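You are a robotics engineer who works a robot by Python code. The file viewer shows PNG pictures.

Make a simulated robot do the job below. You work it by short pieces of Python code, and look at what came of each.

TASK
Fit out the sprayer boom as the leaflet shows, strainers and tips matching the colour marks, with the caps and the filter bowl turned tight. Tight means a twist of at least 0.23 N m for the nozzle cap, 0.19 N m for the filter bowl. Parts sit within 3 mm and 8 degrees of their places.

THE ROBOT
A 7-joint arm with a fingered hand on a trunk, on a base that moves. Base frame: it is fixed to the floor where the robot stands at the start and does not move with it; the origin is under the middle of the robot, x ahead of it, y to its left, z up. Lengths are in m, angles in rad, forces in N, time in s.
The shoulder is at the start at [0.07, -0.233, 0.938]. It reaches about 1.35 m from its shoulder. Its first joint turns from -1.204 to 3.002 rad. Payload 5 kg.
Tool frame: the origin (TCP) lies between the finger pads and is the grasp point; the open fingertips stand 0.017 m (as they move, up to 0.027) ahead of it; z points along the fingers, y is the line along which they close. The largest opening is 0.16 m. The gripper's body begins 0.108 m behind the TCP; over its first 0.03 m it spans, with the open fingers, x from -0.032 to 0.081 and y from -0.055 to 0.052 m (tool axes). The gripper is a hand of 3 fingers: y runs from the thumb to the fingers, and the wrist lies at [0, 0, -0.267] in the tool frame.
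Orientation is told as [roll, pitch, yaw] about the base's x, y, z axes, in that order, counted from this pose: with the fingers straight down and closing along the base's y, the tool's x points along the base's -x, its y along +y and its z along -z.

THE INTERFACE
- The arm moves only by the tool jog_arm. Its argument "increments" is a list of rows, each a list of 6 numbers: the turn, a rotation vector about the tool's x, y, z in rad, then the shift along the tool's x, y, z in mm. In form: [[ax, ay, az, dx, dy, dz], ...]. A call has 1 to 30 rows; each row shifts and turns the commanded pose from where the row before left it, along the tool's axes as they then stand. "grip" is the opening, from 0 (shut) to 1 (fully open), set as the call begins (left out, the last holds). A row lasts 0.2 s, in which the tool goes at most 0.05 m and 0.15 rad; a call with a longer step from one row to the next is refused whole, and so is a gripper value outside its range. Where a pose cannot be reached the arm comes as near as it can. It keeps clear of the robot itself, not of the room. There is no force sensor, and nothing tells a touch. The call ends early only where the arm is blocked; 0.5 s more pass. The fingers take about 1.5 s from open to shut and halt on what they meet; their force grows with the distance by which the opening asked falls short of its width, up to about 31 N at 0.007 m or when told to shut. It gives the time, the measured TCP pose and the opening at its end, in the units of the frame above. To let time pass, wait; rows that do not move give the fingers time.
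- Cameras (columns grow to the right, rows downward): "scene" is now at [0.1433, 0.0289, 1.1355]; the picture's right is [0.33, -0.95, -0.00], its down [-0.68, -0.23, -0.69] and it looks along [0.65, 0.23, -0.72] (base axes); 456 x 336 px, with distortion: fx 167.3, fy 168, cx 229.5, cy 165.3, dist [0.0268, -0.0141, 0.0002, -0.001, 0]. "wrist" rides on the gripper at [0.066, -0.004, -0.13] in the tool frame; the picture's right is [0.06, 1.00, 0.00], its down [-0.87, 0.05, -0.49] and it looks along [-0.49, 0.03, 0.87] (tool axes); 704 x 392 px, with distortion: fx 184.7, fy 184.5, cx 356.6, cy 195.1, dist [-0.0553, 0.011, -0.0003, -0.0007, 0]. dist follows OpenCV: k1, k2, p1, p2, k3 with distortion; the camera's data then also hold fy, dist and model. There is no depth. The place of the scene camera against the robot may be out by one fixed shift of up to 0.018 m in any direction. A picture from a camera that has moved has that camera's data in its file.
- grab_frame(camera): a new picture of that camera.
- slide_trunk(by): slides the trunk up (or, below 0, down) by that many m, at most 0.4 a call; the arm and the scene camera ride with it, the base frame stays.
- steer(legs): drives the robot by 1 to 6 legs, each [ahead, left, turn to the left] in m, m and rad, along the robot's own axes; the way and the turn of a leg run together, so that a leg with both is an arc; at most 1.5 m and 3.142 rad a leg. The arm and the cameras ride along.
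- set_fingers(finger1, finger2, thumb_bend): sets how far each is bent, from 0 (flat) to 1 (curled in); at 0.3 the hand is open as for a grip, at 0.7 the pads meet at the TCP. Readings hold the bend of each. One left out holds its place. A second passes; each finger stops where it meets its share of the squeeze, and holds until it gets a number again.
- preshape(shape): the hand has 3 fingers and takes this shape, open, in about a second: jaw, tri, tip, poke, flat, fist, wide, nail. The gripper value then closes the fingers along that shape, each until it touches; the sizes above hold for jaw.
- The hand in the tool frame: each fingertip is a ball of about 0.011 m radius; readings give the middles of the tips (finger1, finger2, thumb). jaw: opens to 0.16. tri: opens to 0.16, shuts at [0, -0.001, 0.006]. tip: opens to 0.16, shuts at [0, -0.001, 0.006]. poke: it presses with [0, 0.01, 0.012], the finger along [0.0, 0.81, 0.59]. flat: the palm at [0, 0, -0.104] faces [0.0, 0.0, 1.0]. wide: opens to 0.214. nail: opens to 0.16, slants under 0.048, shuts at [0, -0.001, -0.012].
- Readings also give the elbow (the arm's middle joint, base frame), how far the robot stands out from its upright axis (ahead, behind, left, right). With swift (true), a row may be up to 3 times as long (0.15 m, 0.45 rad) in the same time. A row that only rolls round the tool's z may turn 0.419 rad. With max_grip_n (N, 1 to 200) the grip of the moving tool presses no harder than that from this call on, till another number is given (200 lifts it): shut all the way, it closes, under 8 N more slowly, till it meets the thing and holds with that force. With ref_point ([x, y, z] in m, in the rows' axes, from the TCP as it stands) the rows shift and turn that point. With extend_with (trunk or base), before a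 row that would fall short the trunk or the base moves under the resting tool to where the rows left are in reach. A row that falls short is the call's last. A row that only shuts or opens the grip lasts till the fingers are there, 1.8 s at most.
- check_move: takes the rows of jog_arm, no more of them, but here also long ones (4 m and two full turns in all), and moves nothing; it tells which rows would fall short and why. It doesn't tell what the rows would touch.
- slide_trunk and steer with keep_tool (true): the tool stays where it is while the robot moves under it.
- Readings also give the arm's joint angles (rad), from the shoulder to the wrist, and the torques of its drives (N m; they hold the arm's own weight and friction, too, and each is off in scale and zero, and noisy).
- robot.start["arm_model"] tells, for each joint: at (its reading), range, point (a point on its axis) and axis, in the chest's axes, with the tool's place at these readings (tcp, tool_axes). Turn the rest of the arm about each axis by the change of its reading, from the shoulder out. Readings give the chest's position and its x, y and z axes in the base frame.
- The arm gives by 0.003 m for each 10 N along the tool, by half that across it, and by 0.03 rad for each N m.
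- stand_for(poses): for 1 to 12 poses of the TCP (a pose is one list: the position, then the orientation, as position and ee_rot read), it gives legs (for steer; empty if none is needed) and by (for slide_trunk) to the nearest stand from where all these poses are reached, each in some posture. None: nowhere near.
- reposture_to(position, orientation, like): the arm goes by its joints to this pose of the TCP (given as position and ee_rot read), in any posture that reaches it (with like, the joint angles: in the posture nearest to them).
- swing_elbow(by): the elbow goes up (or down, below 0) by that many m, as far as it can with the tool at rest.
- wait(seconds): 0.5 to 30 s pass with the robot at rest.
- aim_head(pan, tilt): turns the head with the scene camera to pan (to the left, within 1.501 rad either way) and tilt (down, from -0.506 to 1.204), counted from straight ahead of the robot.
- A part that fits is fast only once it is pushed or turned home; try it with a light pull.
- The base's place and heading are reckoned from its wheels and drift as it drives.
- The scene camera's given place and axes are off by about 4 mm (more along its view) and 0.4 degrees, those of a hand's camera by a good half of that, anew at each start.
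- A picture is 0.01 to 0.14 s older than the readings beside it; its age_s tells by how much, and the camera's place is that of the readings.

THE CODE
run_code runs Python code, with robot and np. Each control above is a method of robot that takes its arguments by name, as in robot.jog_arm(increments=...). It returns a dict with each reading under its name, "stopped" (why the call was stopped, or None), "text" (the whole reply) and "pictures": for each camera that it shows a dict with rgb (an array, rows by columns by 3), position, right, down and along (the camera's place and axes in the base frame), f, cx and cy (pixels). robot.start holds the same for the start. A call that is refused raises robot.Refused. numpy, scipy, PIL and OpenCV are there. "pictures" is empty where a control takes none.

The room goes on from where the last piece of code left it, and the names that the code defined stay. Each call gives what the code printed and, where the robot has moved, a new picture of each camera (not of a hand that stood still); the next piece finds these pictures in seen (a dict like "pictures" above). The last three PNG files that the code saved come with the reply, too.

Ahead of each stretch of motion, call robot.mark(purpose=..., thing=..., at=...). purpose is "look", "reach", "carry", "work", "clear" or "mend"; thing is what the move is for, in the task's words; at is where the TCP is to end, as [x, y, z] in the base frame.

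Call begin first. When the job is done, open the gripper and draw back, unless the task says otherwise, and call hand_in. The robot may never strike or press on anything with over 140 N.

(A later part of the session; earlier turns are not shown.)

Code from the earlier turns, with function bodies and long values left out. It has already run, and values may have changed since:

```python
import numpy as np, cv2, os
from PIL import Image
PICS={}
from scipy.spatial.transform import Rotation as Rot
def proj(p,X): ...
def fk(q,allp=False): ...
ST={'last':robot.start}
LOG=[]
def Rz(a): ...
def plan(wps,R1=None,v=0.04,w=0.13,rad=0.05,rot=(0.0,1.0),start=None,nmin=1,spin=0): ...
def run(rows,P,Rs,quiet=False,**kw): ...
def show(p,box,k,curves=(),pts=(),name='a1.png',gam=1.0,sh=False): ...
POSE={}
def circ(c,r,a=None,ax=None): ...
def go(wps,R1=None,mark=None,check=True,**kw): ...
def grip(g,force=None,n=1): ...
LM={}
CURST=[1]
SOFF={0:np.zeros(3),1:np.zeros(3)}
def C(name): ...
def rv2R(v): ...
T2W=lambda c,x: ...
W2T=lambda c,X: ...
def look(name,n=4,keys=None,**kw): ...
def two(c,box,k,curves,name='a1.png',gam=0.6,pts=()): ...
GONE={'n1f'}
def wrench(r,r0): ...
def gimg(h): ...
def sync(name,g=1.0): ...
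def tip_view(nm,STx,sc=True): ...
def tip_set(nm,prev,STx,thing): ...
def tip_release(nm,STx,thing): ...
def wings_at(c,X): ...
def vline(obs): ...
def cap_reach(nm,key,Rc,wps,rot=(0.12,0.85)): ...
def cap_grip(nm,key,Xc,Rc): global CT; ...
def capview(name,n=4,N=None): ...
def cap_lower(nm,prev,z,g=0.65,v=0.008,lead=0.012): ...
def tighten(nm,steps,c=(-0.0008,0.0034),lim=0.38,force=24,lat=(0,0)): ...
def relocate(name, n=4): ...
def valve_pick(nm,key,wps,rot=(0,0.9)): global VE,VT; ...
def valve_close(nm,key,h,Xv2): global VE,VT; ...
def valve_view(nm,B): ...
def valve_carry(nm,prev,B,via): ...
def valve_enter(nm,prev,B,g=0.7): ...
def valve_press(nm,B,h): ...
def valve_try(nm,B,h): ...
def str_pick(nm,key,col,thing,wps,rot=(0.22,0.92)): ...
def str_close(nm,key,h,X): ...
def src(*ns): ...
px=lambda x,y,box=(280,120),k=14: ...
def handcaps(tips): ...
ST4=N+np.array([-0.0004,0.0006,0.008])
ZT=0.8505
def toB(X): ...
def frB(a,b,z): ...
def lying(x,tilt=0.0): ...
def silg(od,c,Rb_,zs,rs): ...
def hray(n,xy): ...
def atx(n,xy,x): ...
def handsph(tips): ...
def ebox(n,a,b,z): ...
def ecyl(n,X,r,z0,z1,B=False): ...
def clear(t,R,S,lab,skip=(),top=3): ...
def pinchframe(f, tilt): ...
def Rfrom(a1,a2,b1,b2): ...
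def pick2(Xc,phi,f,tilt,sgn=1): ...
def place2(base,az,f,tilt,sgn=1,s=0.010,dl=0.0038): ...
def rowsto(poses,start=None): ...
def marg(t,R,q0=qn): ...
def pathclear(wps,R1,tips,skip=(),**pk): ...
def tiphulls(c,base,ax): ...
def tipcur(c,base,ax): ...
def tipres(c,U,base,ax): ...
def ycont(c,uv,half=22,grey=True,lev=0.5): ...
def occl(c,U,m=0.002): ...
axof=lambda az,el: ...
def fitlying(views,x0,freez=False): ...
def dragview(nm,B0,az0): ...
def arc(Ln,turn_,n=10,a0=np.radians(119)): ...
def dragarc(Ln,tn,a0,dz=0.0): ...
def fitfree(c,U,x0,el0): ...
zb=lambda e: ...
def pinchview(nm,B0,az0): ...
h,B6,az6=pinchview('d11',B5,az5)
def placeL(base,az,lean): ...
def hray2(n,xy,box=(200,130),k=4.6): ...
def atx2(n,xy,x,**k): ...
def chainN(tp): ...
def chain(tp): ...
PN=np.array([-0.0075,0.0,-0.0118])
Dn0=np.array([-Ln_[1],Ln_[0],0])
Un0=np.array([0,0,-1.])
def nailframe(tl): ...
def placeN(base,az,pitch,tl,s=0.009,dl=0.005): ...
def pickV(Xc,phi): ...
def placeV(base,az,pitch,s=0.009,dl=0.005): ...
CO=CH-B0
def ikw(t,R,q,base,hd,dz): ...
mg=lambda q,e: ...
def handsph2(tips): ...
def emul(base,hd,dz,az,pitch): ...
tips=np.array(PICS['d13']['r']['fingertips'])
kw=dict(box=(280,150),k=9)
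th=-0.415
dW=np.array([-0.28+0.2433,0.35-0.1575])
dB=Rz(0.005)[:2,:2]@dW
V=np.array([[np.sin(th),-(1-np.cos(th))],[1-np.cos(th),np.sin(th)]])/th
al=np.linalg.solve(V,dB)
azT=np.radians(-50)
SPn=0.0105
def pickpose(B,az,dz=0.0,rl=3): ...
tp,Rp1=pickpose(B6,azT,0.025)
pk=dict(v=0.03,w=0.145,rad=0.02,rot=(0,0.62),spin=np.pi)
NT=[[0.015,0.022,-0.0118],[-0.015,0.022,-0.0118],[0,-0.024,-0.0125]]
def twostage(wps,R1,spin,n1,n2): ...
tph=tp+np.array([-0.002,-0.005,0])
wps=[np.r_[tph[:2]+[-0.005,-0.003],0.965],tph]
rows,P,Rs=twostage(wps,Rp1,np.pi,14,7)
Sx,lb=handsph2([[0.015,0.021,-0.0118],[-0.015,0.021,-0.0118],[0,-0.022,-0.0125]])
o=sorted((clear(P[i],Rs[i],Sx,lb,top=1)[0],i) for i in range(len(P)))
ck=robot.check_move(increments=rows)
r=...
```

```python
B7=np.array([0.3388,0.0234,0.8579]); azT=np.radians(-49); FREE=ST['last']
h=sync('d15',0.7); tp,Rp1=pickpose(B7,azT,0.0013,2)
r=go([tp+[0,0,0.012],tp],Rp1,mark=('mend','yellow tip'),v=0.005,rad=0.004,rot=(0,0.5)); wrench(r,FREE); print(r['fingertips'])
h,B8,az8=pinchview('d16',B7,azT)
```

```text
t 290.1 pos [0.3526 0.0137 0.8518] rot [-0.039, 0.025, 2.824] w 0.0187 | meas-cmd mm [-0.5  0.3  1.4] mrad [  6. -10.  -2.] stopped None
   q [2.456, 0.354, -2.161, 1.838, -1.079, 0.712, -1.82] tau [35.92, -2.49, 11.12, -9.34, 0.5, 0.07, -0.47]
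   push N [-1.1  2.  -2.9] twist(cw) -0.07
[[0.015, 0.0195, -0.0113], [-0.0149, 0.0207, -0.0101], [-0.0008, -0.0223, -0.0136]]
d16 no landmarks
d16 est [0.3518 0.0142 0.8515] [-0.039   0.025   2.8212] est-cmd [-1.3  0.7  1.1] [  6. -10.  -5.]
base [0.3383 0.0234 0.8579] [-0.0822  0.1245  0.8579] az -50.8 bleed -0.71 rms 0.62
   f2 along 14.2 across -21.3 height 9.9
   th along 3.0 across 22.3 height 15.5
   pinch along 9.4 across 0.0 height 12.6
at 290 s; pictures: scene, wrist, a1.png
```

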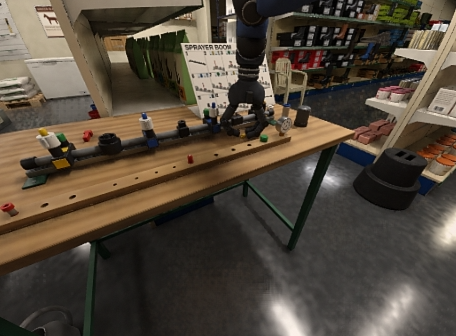

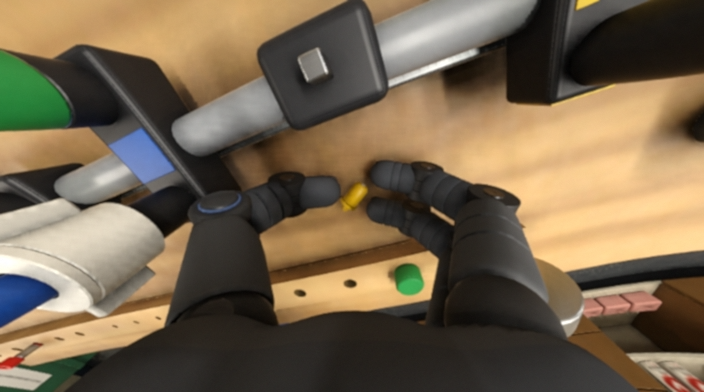

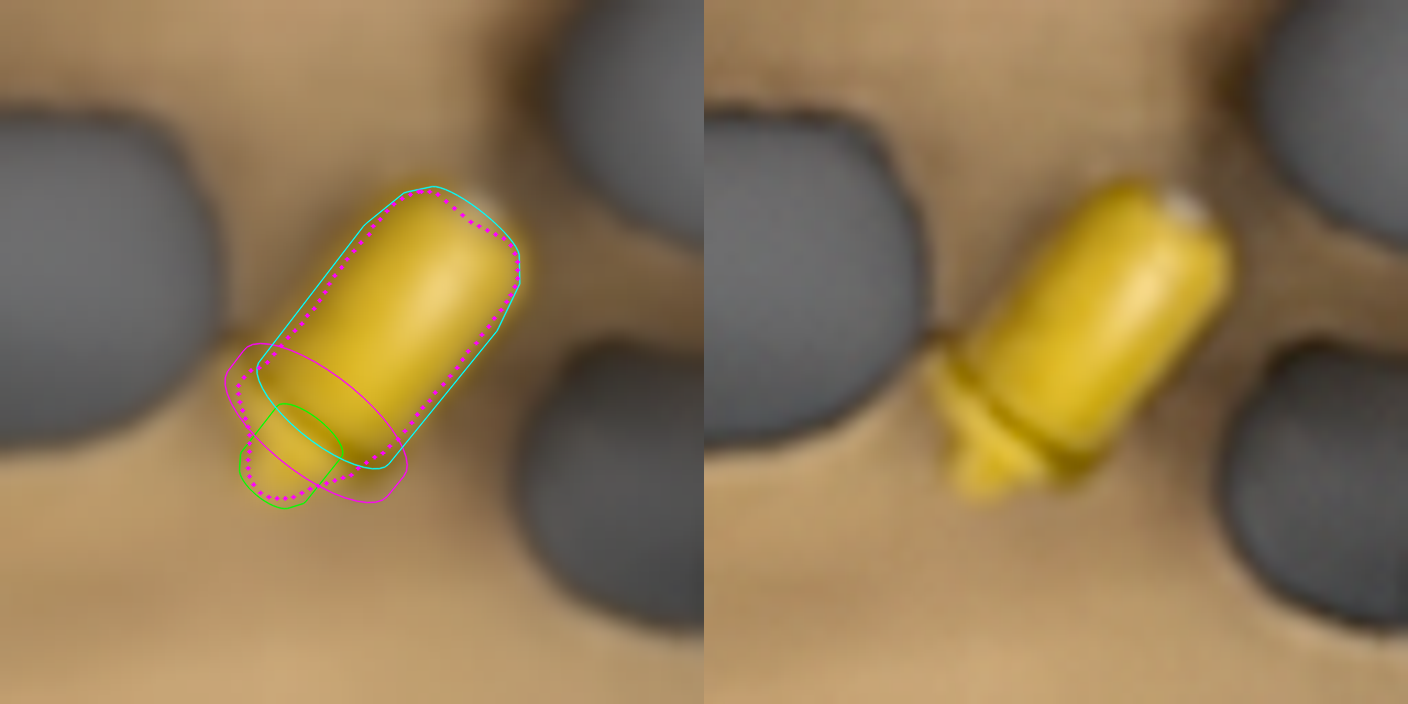

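```python
p0,Ra=ST['cmd']; X0=p0+Ra@PN; Rn=rv2R(np.radians(-2.8)*axof(azT,0))@Ra; tn=X0+0.0015*axof(azT,0)+[0,0,-0.0004]-Rn@PN
print(clear(tn+(h['t']-p0),Rn,*handsph2(ST['last']['fingertips']),skip=[('f','table'),('th','table')]))
r=go([tn],Rn,mark=('mend','yellow tip'),nmin=2); wrench(r,FREE)
h,B8,az8=pinchview('d17',B8,azT)
a_=show(h,(325,160,389,224),11,name=None,gam=0.7)
d=T2W(h,PN)-B8
if 0.0085<d@axof(az8,0)<0.0128 and abs(d@axof(az8+np.pi/2,0))<0.002:
    r=grip(0,5); h=look('d18',8); b_=show(h,(325,160,389,224),11,tipcur(h,B8,axof(az8,-0.095)),name=None,gam=0.7); Image.fromarray(np.hstack([a_,b_])).save('a2.png')
```

```text
[(np.float64(4.3), 'block3', 'thPIP'), (np.float64(10.2), 'cap3', 'thprox'), (np.float64(10.6), 'tube3', 'thPIP')]
t 290.9 pos [0.3536 0.012  0.8518] rot [-0.014, -0.007, 2.828] w 0.0192 | meas-cmd mm [-0.1  0.1  2. ] mrad [25. -8.  1.] stopped None
   q [2.457, 0.326, -2.176, 1.81, -1.103, 0.745, -1.85] tau [35.21, -2.77, 11.58, -8.29, 1.06, 0.16, -0.47]
   push N [-1.8  3.8 -5. ] twist(cw) -0.07
d17 no landmarks
d17 est [0.352  0.0118 0.8518] [-0.0129 -0.0065  2.8243] est-cmd [-1.7 -0.1  1.9] [23. -8. -3.]
base [0.3376 0.0243 0.8579] [-0.0829  0.1255  0.8579] az -50.9 bleed -0.64 rms 0.65
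   f2 along 17.6 across -22.3 height 11.2
   th along 7.1 across 21.7 height 15.9
   pinch along 12.7 across -0.9 height 13.1
t 292.4 pos [0.3545 0.0131 0.8504] rot [0.008, -0.004, 2.827] w 0.0001 | meas-cmd mm [0.8 1.2 0.6] mrad [ 3. -4.  0.] stopped None
   q [2.459, 0.311, -2.182, 1.81, -1.11, 0.745, -1.852] tau [37.76, 0.62, 11.14, -10.53, 0.24, -0.16, -0.4]
   tips [[0.0147, 0.0063, -0.0127], [-0.0152, 0.011, -0.011], [0.0, -0.0145, -0.0134]] [0.76, 0.74, 0.61]
d18 no landmarks
d18 est [0.3528 0.0132 0.8501] [ 0.0077 -0.0046  2.8248] est-cmd [-0.9  1.3  0.3] [ 3. -4. -2.]
at 292 s; pictures: scene, wrist, a1.png, a2.png
```

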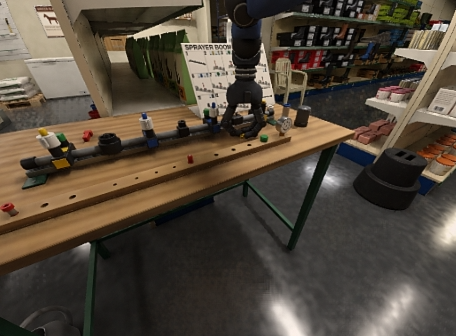

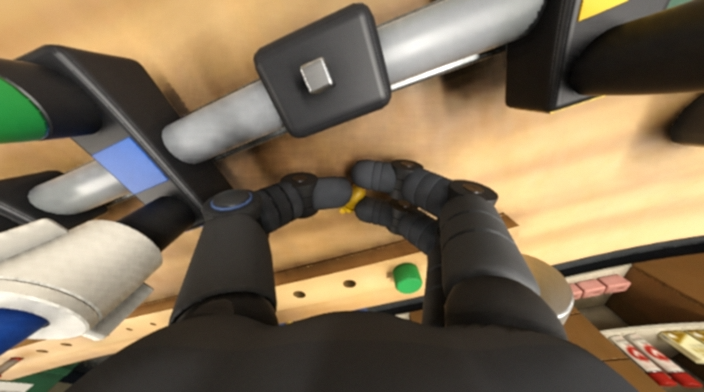

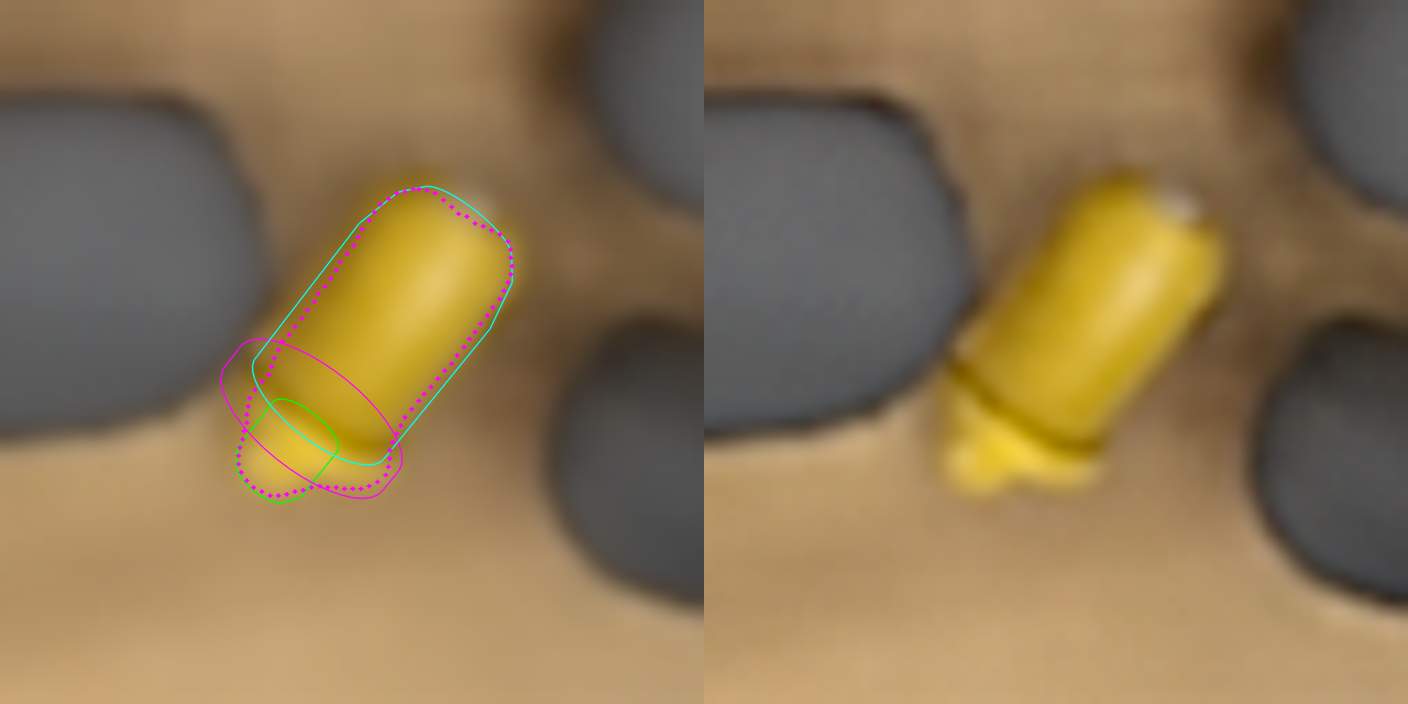

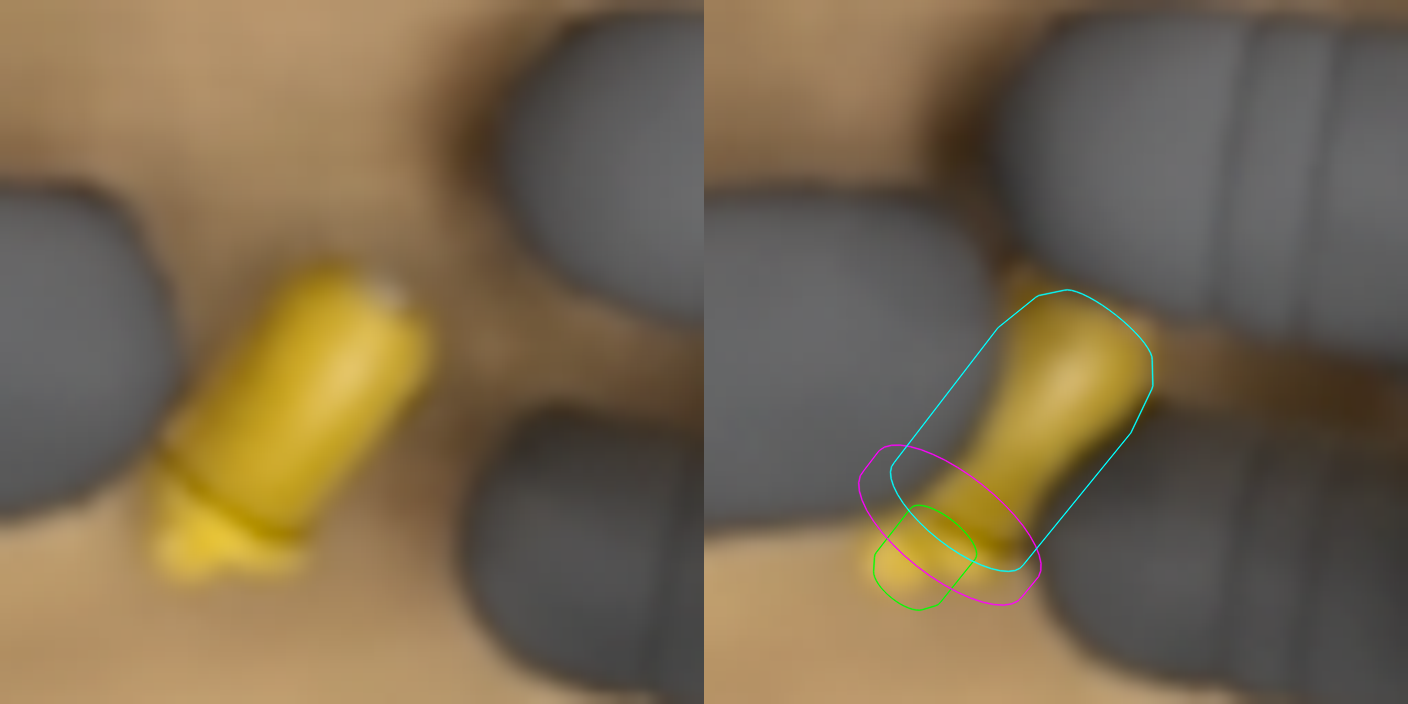

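```python
p0,Ra=ST['cmd']
r=go([p0+[-0.001,-0.002,0.016]],mark=('mend','yellow tip'),v=0.008); tp_=np.array(r['fingertips']); print(r['fingertips'],np.linalg.norm(tp_[1]-tp_[2]))
h=look('d19',8)
Image.fromarray(np.hstack([show(PICS[n],(328,168,384,224),13,name=None,gam=0.6,sh=True) for n in('d18','d19')])).save('a1.png')
```

```text
t 293.6 pos [0.3536 0.0125 0.8665] rot [0.012, -0.008, 2.827] w 0.0 | meas-cmd mm [0.9 2.6 0.7] mrad [0. 1. 0.] stopped None
   q [2.478, 0.309, -2.183, 1.794, -1.127, 0.768, -1.873] tau [37.75, 0.78, 9.8, -11.52, -0.23, -0.14, -0.5]
[[0.0147, 0.0063, -0.0127], [-0.0153, 0.0104, -0.0104], [0.0, -0.0145, -0.0134]] 0.029378563613628218
  pnp [-0.2 -1.  -0.4  0.   0.3 -0.2] lab3(0.0,0.2) val3(0.0,-0.1)
d19 est [0.3521 0.0111 0.8657] [ 0.0121 -0.0066  2.8243] est-cmd [-0.6  1.2 -0.2] [-0. -1. -2.]
at 294 s; pictures: scene, wrist, a1.png
```

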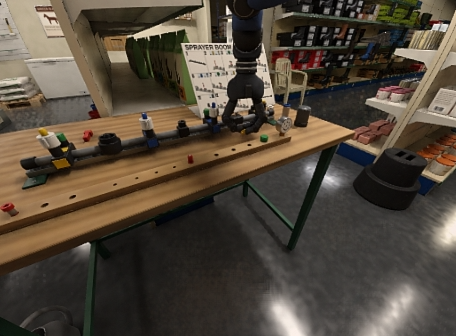

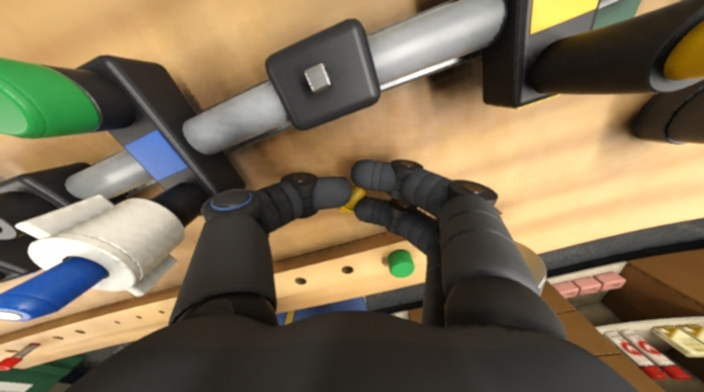

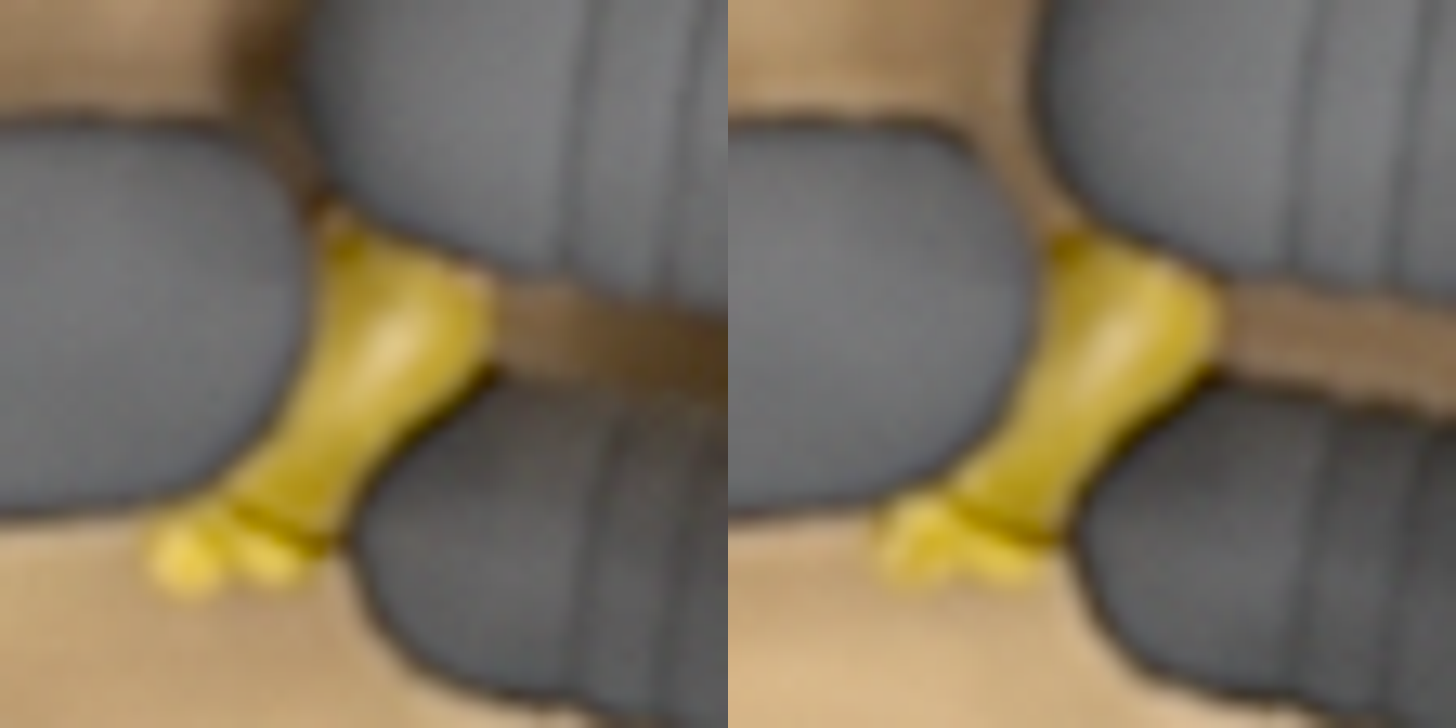

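```python
for n in('d20','d21'):
    r=robot.wait(seconds=1.5); ST['last']=r; tp_=np.array(r['fingertips']); print(r['fingertips'],np.linalg.norm(tp_[1]-tp_[2])); h=look(n,8)
Image.fromarray(np.hstack([show(PICS[n],(332,175,376,222),12,name=None,gam=0.6,sh=True) for n in('d19','d20','d21')])).save('a1.png')
```

```text
[[0.0147, 0.0063, -0.0127], [-0.0153, 0.0104, -0.0104], [0.0, -0.0145, -0.0134]] 0.029378563613628218
  pnp [-0.2 -0.8 -0.7 -0.   0.4 -0.2] lab3(-0.0,0.2) val3(0.0,-0.1)
d20 est [0.3522 0.0114 0.8651] [ 0.0124 -0.0069  2.8244] est-cmd [-0.5  1.5 -0.8] [-0. -0. -2.]
[[0.0147, 0.0063, -0.0127], [-0.0153, 0.0104, -0.0104], [0.0, -0.0145, -0.0134]] 0.029378563613628218
  pnp [-0.2 -0.8 -0.6  0.   0.4 -0.2] lab3(-0.0,0.2) val3(0.0,-0.1)
d21 est [0.3522 0.0113 0.8651] [ 0.0123 -0.0069  2.8244] est-cmd [-0.5  1.4 -0.7] [-0. -0. -2.]
at 297 s; pictures: scene, wrist, a1.png
```

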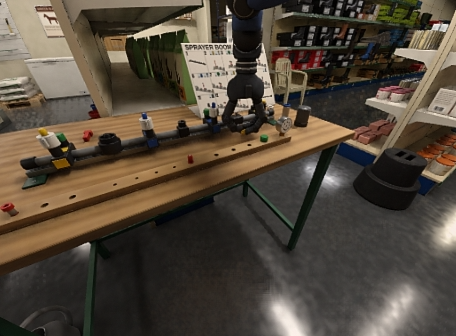

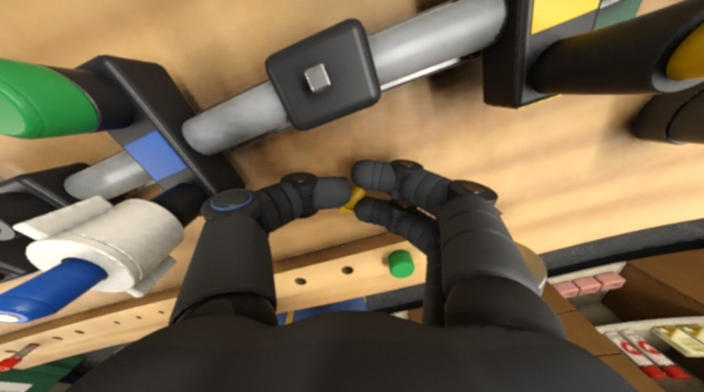

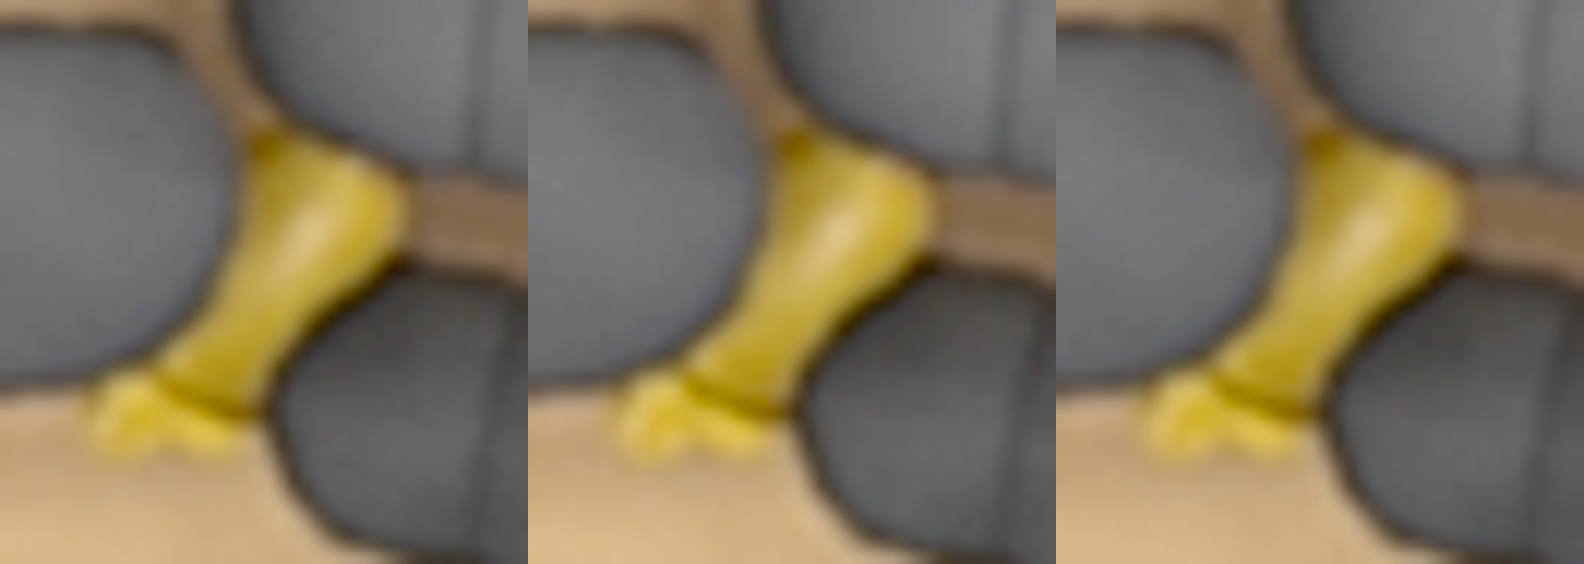

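```python
def heldcur(c,b,a_): return tipcur(c,T2W(c,b),c['R']@a_)
c17=C('d17'); print('before closing',W2T(c17,B8)*1000,c17['R'].T@axof(az8,-0.095))
c=C('d18'); print('d18',W2T(c,B8)*1000,c['R'].T@axof(az8,-0.095))
# feature points (x12 crop from 332,175): stub end centre, flange edge, nose edge
c=C('d21')
def hp(xy,z,n='d21'):
    o,d=hray2(n,xy,box=(332,175),k=12); return o+d*(z-o[2])/d[2]
print('stub end',hp((120,425),-0.0068),'flange top edge mid',hp((195,395),-0.0068-0.0074))
bH=np.array([-0.0163,-0.0073,-0.0068]); aH=np.array([0.86,0.51,0.03]); aH/=np.linalg.norm(aH)
ims=[]
for db in([0,0,0],):
    ims+= [show(c,(332,175,376,222),16,heldcur(c,bH+db,aH),name=None,gam=0.6),show(c,(332,175,376,222),16,name=None,gam=0.6,sh=True)]
Image.fromarray(np.hstack(ims)).save('a1.png')
c=C('d16'); show(c,(332,175,376,222),16,tipcur(c,np.array([0.3383,0.0234,0.8579]),axof(np.radians(-50.8),-0.095)),name='a2.png',gam=0.6,sh=True)
```

```text
before closing [-17.6704  -7.4976  -5.9102] [0.838  0.5394 0.0825]
d18 [-17.9831  -5.7665  -7.7268] [0.8376 0.538  0.0952]
stub end [-0.0208 -0.0095 -0.0068] flange top edge mid [-0.0131 -0.0045 -0.0142]
at 297 s; pictures: a1.png, a2.png
```

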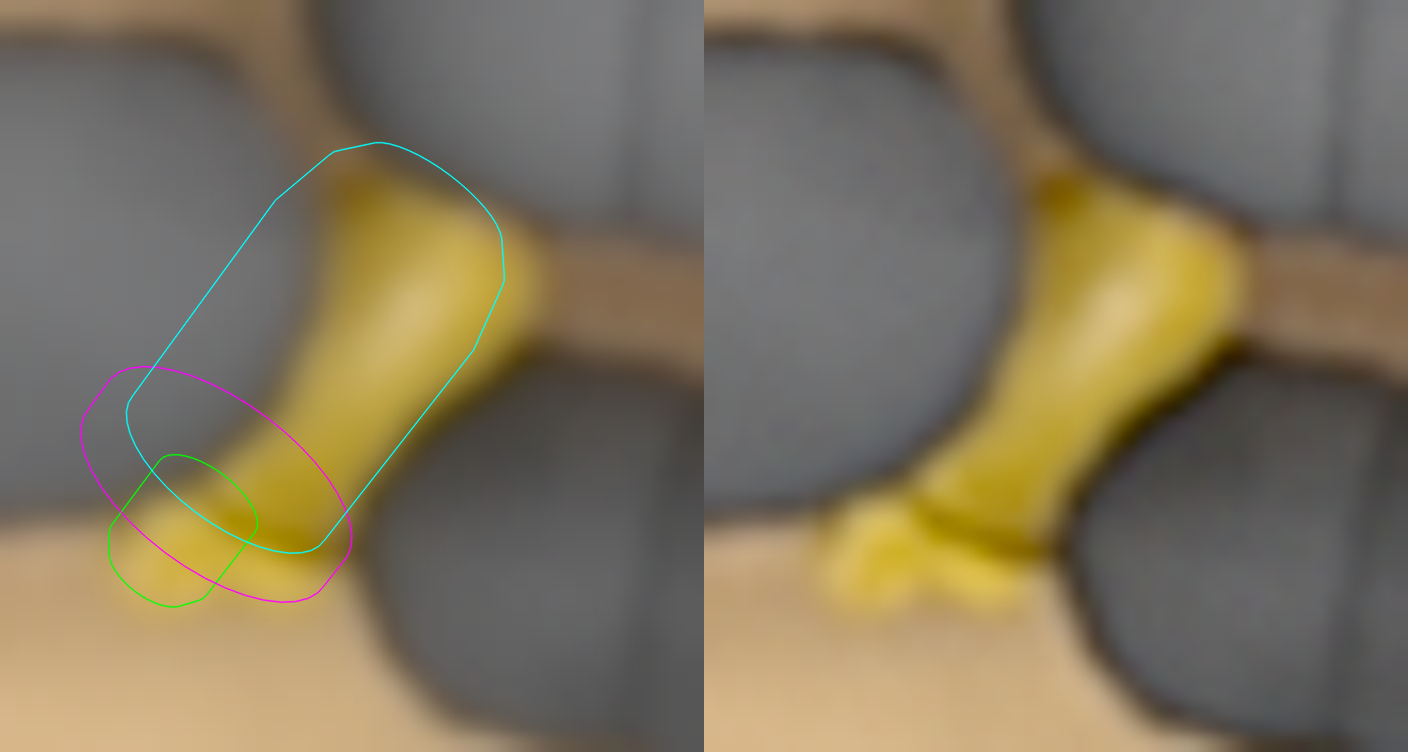

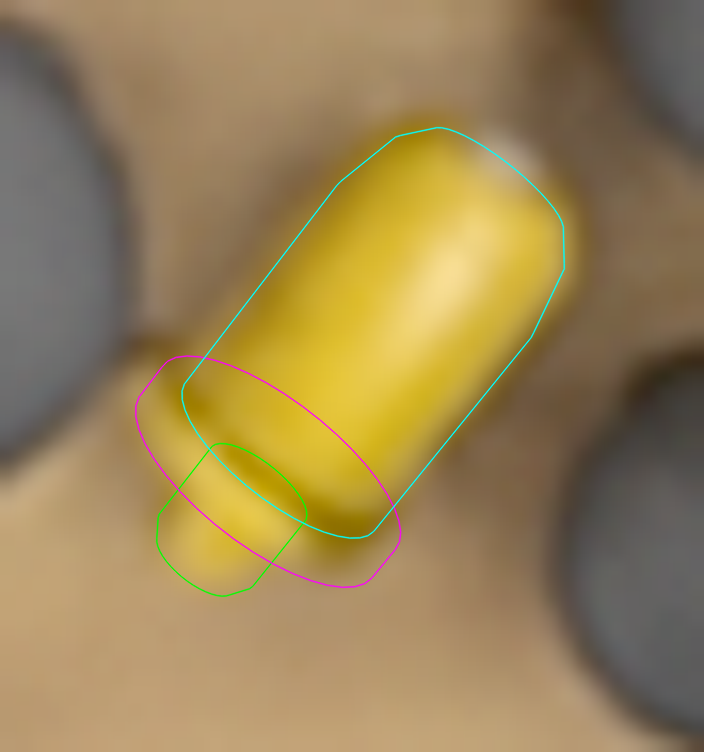

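```python
bH=np.array([-0.0166,-0.0070,-0.0068]); aH=np.array([0.81,0.585,0.03]); aH/=np.linalg.norm(aH); EH=bH-0.0055*aH
def holdR(az,lean):
    fz=np.array([0,0,1.]); fz=fz-aH*(fz@aH); fz/=np.linalg.norm(fz)
    return rv2R(np.radians(lean)*axof(np.radians(az+90),0))@Rfrom(aH,fz,np.array([0,0,1.]),axof(np.radians(az),0))
R2=holdR(-44,5); t2=ST4-R2@bH; th_=ST4+[0,0,0.008]-R2@EH
Sx,lb=handsph2(ST['last']['fingertips']); print('seated',clear(t2,R2,Sx,lb,top=4), R2[:,2])
h=sync('d21',0.6); p0,Ra=ST['cmd']
wps=[p0+[-0.004,-0.008,0.10],np.array([0.385,-0.06,1.0]),th_+[0,0,0.012],th_]; pk=dict(v=0.02,w=0.13,rad=0.025,rot=(0.22,0.85))
rows,P,Rs=plan(wps,R2,**pk); o=sorted((clear(P[i],Rs[i],Sx,lb,top=1)[0],i) for i in range(len(P))); print(len(rows),o[:4])
ck=robot.check_move(increments=rowsto([(P[i],Rs[i]) for i in range(2,len(P),2)]+[(th_,R2),(t2-[0,0,0.004],R2)])); print(ck['text'][:200])
q=np.array(ST['last']['joint angles']); bs=ST['last']['robot x, y, heading']
for i in range(0,len(P),4):
    q,e=ikw(P[i],Rs[i],q,np.r_[bs[:2],0],bs[2],-0.15); t_,R_,PJ,AJ=fk(q,True); W_=(PJ+CO+[0,0,-0.15])@Rz(bs[2]).T+np.r_[bs[:2],0]; print(i,round(mg(q,e),2),'elbow',W_[3].round(2),'wrist',W_[4].round(2),W_[5].round(2))
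```

```text
seated [(np.float64(2.3), 'str4', 'f2ball'), (np.float64(8.3), 'tube4', 'thball'), (np.float64(12.9), 'vblock', 'thPIP'), (np.float64(19.9), 'stem', 'thPIP')] [ 0.7182 -0.6935 -0.0572]
21 [((np.float64(12.6), 'cap3', 'thPIP'), 1), ((np.float64(13.0), 'cap3', 'thPIP'), 0), ((np.float64(13.3), 'cap3', 'thPIP'), 2), ((np.float64(14.0), 'str4', 'thdist'), 21)]
every row is in reach
fingertips at the last pose, as now bent (base frame): [[0.406, -0.087, 0.978], [0.393, -0.102, 0.955], [0.411, -0.08, 0.954]]
0 0.31 elbow [-0.04 -0.18  1.3 ] wrist [0.3  0.05 1.2 ] [0.36 0.01 1.13]
4 0.3 elbow [-0.06 -0.16  1.33] wrist [0.3  0.05 1.23] [0.35 0.01 1.17]
8 0.25 elbow [-0.1  -0.13  1.37] wrist [0.23 0.12 1.26] [0.29 0.08 1.2 ]
12 0.2 elbow [-0.11 -0.08  1.39] wrist [0.17 0.17 1.21] [0.23 0.12 1.16]
16 0.14 elbow [-0.08  0.02  1.4 ] wrist [0.17 0.19 1.1 ] [0.2  0.12 1.05]
20 0.08 elbow [-0.02  0.05  1.38] wrist [0.2  0.17 1.03] [0.22 0.09 1.  ]
at 297 s; pictures: scene, wrist
```

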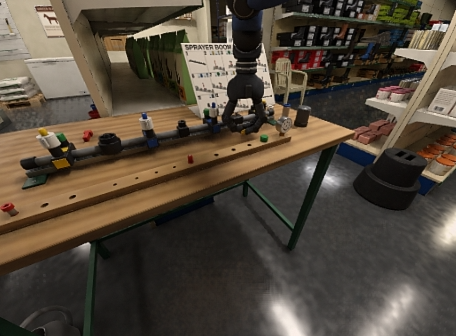

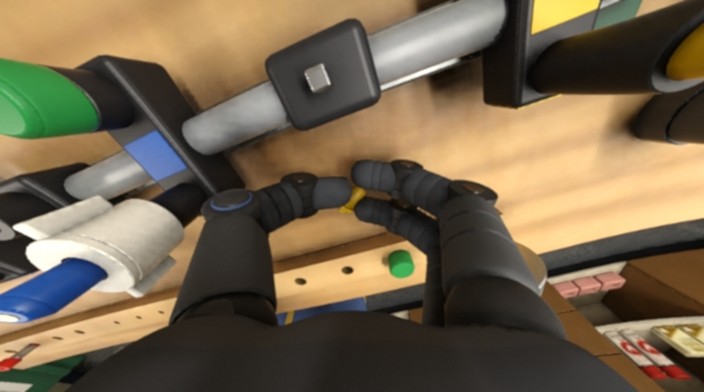

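```python
r=go(wps,R2,mark=('mend','yellow tip'),**pk)
print(r['fingertips'],r['width'])
h=look('e1',6)
cs=heldcur(h,bH,aH)+[proj(h,circ(ST4,0.0075))]
u=proj(h,T2W(h,bH)); print(u)
u=np.ravel(u)
two(h,(u[0]-50,u[1]-45,u[0]+50,u[1]+45),7,cs,name='a1.png')
show(h,(0,0,704,392),1.6,cs,name='a2.png',gam=0.7)
```

```text
t 301.0 pos [ 0.4144 -0.0971  0.9796] rot [1.471, 0.94, -2.41] w 0.0 | meas-cmd mm [2.  1.  0.8] mrad [-1.  3. 10.] stopped None
   q [2.667, -0.077, -2.498, 2.213, -1.361, -0.609, -1.281] tau [31.05, 11.44, 0.72, -9.03, -2.71, -1.28, -0.4]
[[0.0147, 0.0063, -0.0127], [-0.0153, 0.0104, -0.0104], [0.0, -0.0145, -0.0134]] 0.0
  drop screwR [ 1.2 -0.4]
e1 no landmarks
e1 est [ 0.4129 -0.0976  0.9795] [ 1.4722  0.9401 -2.4134] est-cmd [0.5 0.5 0.8] [-2.  3.  5.]
[[344.8209 205.85  ]]
at 301 s; pictures: scene, wrist, a1.png, a2.png
```

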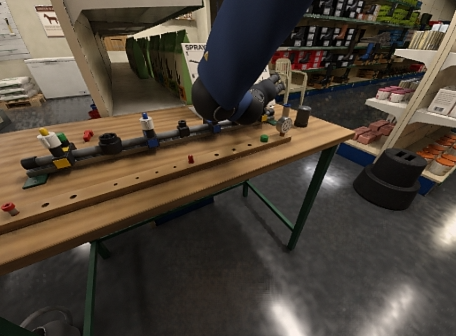

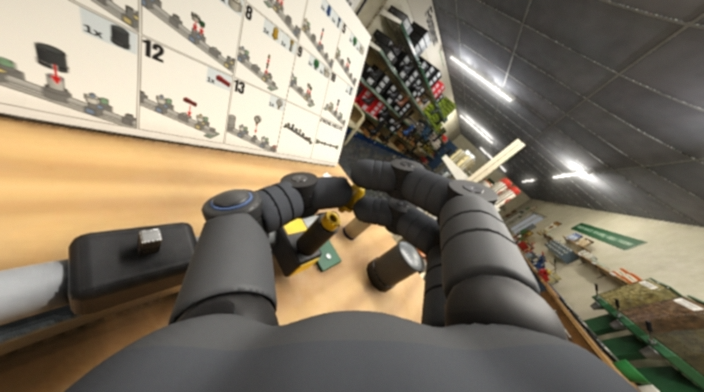

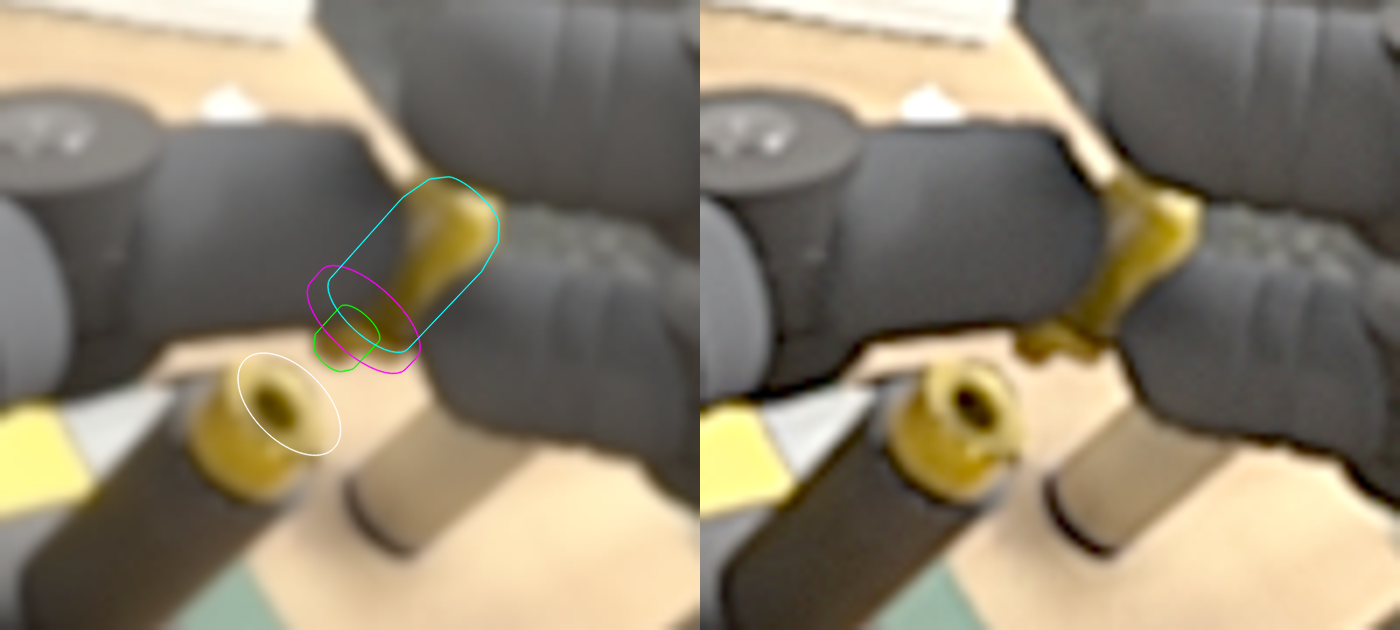

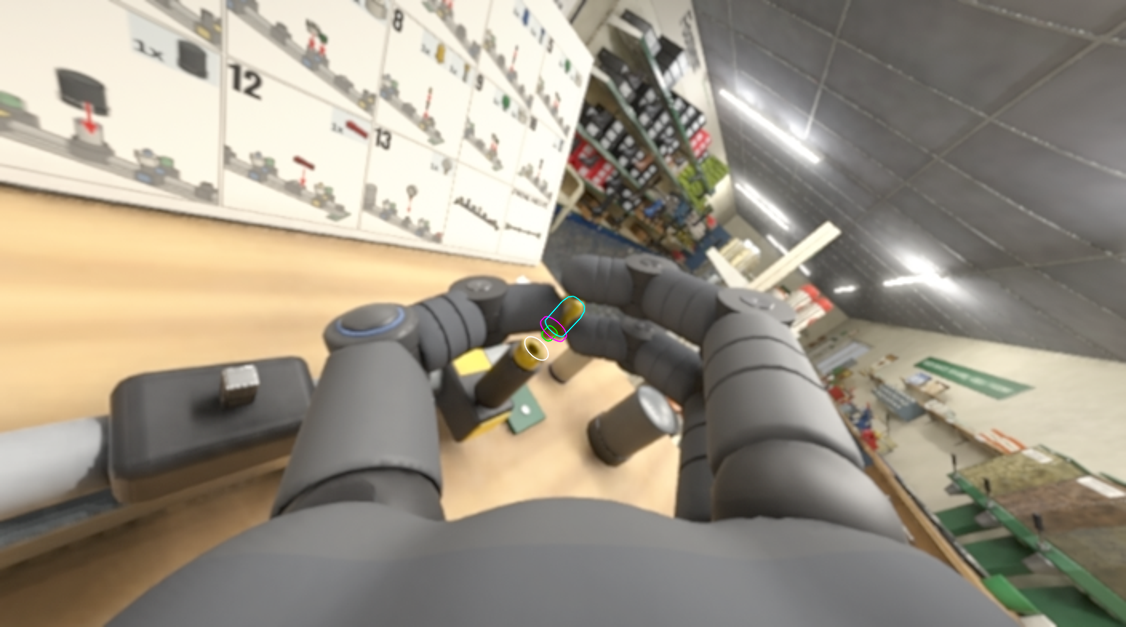

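```python
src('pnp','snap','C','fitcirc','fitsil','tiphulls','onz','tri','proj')
print({k:np.round(v[0],4).tolist() for k,v in LM.items()})
print(GONE)
pts=[]
for k,v in LM.items():
    u=np.ravel(proj(h,v[0]))
    if 0<u[0]<704 and 0<u[1]<392: print(k,np.round(u,1)); pts.append(u)
show(h,(60,150,460,320),3.5,[],[np.array(pts)],name='a1.png',gam=0.7)
```

```text
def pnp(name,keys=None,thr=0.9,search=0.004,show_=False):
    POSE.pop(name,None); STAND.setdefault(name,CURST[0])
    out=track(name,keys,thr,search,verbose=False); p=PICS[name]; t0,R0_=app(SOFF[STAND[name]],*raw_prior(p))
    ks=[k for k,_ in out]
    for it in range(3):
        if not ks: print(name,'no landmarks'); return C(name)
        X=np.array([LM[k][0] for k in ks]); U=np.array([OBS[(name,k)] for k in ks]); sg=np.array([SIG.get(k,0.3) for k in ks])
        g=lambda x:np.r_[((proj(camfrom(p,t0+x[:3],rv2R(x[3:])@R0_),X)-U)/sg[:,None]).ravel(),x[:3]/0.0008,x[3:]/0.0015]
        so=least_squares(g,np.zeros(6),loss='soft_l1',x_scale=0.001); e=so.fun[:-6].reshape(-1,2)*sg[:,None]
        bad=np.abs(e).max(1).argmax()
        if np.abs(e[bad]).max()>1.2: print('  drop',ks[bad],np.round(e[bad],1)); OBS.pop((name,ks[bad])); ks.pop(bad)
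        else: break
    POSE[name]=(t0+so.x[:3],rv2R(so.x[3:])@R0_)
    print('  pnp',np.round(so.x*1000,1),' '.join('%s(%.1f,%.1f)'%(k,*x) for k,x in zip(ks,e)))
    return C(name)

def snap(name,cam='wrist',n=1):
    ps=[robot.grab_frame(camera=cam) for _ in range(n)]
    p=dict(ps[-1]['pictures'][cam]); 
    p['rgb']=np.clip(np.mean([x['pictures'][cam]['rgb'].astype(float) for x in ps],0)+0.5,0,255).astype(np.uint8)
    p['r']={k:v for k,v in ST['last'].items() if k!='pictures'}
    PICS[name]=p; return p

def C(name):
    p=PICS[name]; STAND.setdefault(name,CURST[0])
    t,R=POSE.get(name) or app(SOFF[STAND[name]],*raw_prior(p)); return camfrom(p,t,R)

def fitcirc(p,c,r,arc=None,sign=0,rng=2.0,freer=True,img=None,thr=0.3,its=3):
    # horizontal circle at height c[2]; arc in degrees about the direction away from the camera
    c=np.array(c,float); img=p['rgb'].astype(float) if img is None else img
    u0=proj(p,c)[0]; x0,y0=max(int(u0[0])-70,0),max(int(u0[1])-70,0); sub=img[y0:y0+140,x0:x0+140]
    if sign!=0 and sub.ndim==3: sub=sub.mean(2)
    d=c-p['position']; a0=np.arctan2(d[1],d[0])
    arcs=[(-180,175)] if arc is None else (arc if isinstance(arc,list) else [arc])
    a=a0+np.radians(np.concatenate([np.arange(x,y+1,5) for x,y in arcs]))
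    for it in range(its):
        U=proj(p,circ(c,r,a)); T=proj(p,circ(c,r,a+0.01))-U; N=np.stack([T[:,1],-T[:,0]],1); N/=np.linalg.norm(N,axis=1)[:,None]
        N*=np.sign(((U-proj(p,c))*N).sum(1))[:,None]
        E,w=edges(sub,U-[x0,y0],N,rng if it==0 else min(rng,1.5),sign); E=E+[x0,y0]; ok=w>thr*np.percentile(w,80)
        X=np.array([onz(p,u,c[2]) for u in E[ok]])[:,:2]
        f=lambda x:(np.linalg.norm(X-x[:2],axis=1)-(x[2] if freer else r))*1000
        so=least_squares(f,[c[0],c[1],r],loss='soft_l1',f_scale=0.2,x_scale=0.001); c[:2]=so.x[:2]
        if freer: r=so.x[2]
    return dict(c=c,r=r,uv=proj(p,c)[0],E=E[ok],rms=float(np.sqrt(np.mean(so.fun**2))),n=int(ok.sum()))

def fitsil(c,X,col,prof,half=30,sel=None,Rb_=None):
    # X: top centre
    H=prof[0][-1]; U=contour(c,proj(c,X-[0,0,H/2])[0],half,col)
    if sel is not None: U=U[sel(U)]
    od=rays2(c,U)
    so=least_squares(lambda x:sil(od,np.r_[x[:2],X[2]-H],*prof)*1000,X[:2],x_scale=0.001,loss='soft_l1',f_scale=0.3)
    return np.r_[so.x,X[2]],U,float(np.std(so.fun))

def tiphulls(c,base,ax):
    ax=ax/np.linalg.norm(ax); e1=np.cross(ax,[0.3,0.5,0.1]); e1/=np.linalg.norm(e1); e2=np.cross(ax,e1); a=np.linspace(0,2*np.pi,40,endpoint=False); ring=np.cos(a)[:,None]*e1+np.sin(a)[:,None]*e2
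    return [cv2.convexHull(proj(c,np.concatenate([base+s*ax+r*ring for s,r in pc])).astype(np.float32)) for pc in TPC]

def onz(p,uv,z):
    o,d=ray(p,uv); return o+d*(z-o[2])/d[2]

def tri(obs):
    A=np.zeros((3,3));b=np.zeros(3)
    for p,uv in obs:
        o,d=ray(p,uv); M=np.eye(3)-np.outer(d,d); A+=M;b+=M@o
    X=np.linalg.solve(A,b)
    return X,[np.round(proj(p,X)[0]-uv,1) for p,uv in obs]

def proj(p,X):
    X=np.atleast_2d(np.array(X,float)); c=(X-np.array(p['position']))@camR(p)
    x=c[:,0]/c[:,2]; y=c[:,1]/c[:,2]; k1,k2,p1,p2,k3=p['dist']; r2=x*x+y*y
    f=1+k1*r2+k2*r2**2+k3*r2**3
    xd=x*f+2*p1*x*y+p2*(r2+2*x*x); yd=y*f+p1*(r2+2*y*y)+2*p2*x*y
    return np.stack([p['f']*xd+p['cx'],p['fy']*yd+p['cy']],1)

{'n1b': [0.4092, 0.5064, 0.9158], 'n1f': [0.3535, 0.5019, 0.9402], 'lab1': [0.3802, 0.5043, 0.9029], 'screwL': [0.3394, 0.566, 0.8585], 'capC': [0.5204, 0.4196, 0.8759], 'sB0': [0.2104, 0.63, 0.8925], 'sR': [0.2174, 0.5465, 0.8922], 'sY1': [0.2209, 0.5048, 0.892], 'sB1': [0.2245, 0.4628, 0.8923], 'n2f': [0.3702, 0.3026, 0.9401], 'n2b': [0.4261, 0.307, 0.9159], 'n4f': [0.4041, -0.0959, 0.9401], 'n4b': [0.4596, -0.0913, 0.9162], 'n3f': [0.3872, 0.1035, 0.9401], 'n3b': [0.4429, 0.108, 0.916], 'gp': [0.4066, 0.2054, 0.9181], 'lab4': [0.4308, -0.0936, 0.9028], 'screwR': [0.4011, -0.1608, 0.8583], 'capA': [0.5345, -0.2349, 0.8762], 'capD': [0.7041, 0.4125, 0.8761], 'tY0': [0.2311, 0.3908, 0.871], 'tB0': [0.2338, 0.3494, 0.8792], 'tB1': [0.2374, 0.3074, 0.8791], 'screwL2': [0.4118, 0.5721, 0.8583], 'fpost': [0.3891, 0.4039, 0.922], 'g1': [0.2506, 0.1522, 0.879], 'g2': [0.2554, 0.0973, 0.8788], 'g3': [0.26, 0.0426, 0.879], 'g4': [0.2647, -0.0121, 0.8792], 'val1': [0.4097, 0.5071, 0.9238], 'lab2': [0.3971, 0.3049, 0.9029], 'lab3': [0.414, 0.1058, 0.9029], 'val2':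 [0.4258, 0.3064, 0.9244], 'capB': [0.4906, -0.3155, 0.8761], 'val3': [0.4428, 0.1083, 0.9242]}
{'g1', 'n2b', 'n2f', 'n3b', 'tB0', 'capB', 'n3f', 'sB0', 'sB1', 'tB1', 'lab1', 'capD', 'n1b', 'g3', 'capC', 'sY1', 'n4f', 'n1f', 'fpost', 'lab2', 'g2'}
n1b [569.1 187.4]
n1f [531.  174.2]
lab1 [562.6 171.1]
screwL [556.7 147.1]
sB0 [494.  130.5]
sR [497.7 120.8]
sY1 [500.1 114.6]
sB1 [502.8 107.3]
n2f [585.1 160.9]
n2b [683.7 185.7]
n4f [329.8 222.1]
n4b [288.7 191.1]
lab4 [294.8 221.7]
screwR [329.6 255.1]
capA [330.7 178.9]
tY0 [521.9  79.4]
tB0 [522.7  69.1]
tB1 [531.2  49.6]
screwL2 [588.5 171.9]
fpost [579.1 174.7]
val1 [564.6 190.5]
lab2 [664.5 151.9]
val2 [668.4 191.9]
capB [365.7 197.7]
at 301 s; pictures: a1.png
```

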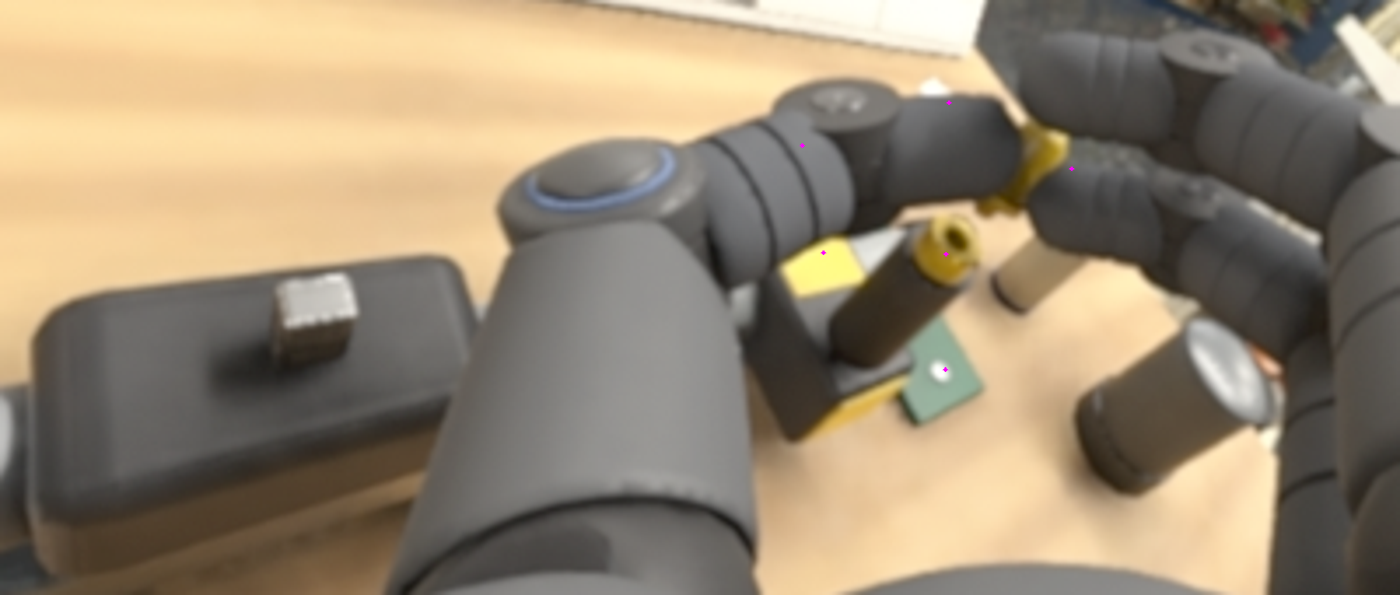

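```python
S0=np.array([0.422,0.006,0.918])
ims=[];names=[]
for nm in PICS:
    p=PICS[nm]
    if p['rgb'].shape[1]!=704: continue
    try: c=C(nm)
    except Exception as e: continue
    d=(S0-np.array(c['position']))
    if d@np.array(c['along'])<0.05: continue
    u=proj(c,S0)[0]; dist=np.linalg.norm(d)
    if 20<u[0]<684 and 20<u[1]<372 and dist<0.27:
        im=show(c,(u[0]-15,u[1]-15,u[0]+15,u[1]+15),5,[],[u[None]],name=None,gam=0.7)
        im=np.ascontiguousarray(im[:150,:150]); cv2.putText(im,'%s %d%s'%(nm,dist*1000,'*' if nm in POSE else ''),(2,12),0,0.45,(0,255,0),1)
        ims.append(im); names.append(nm)
print(len(ims),names)
while len(ims)%9: ims.append(np.zeros_like(ims[0]))
Image.fromarray(np.vstack([np.hstack(ims[i:i+9]) for i in range(0,len(ims),9)])).save('a1.png')
```

```text
50 ['m0', 's3d', 's3e', 's3f', 's3g', 't3e', 't3f', 't3g', 'c3d', 'c3e', 'c3f', 'c3g', 'c3h', 'c3i0', 'c3j', 'v3a', 'v3b', 'v3c', 'v3d', 'v3e', 'v3f', 'v3g', 'v3h', 's4d', 's4e', 's4f', 's4g', 's4g2', 't4e', 'd2', 'd3', 'd4', 'd5', 'd6', 'd7', 'd8', 'd9', 'd10', 'd11', 'd12', 'd13', 'd14', 'd15', 'd16', 'd17', 'd18', 'd19', 'd20', 'd21', 'e1']
at 301 s; pictures: a1.png
```

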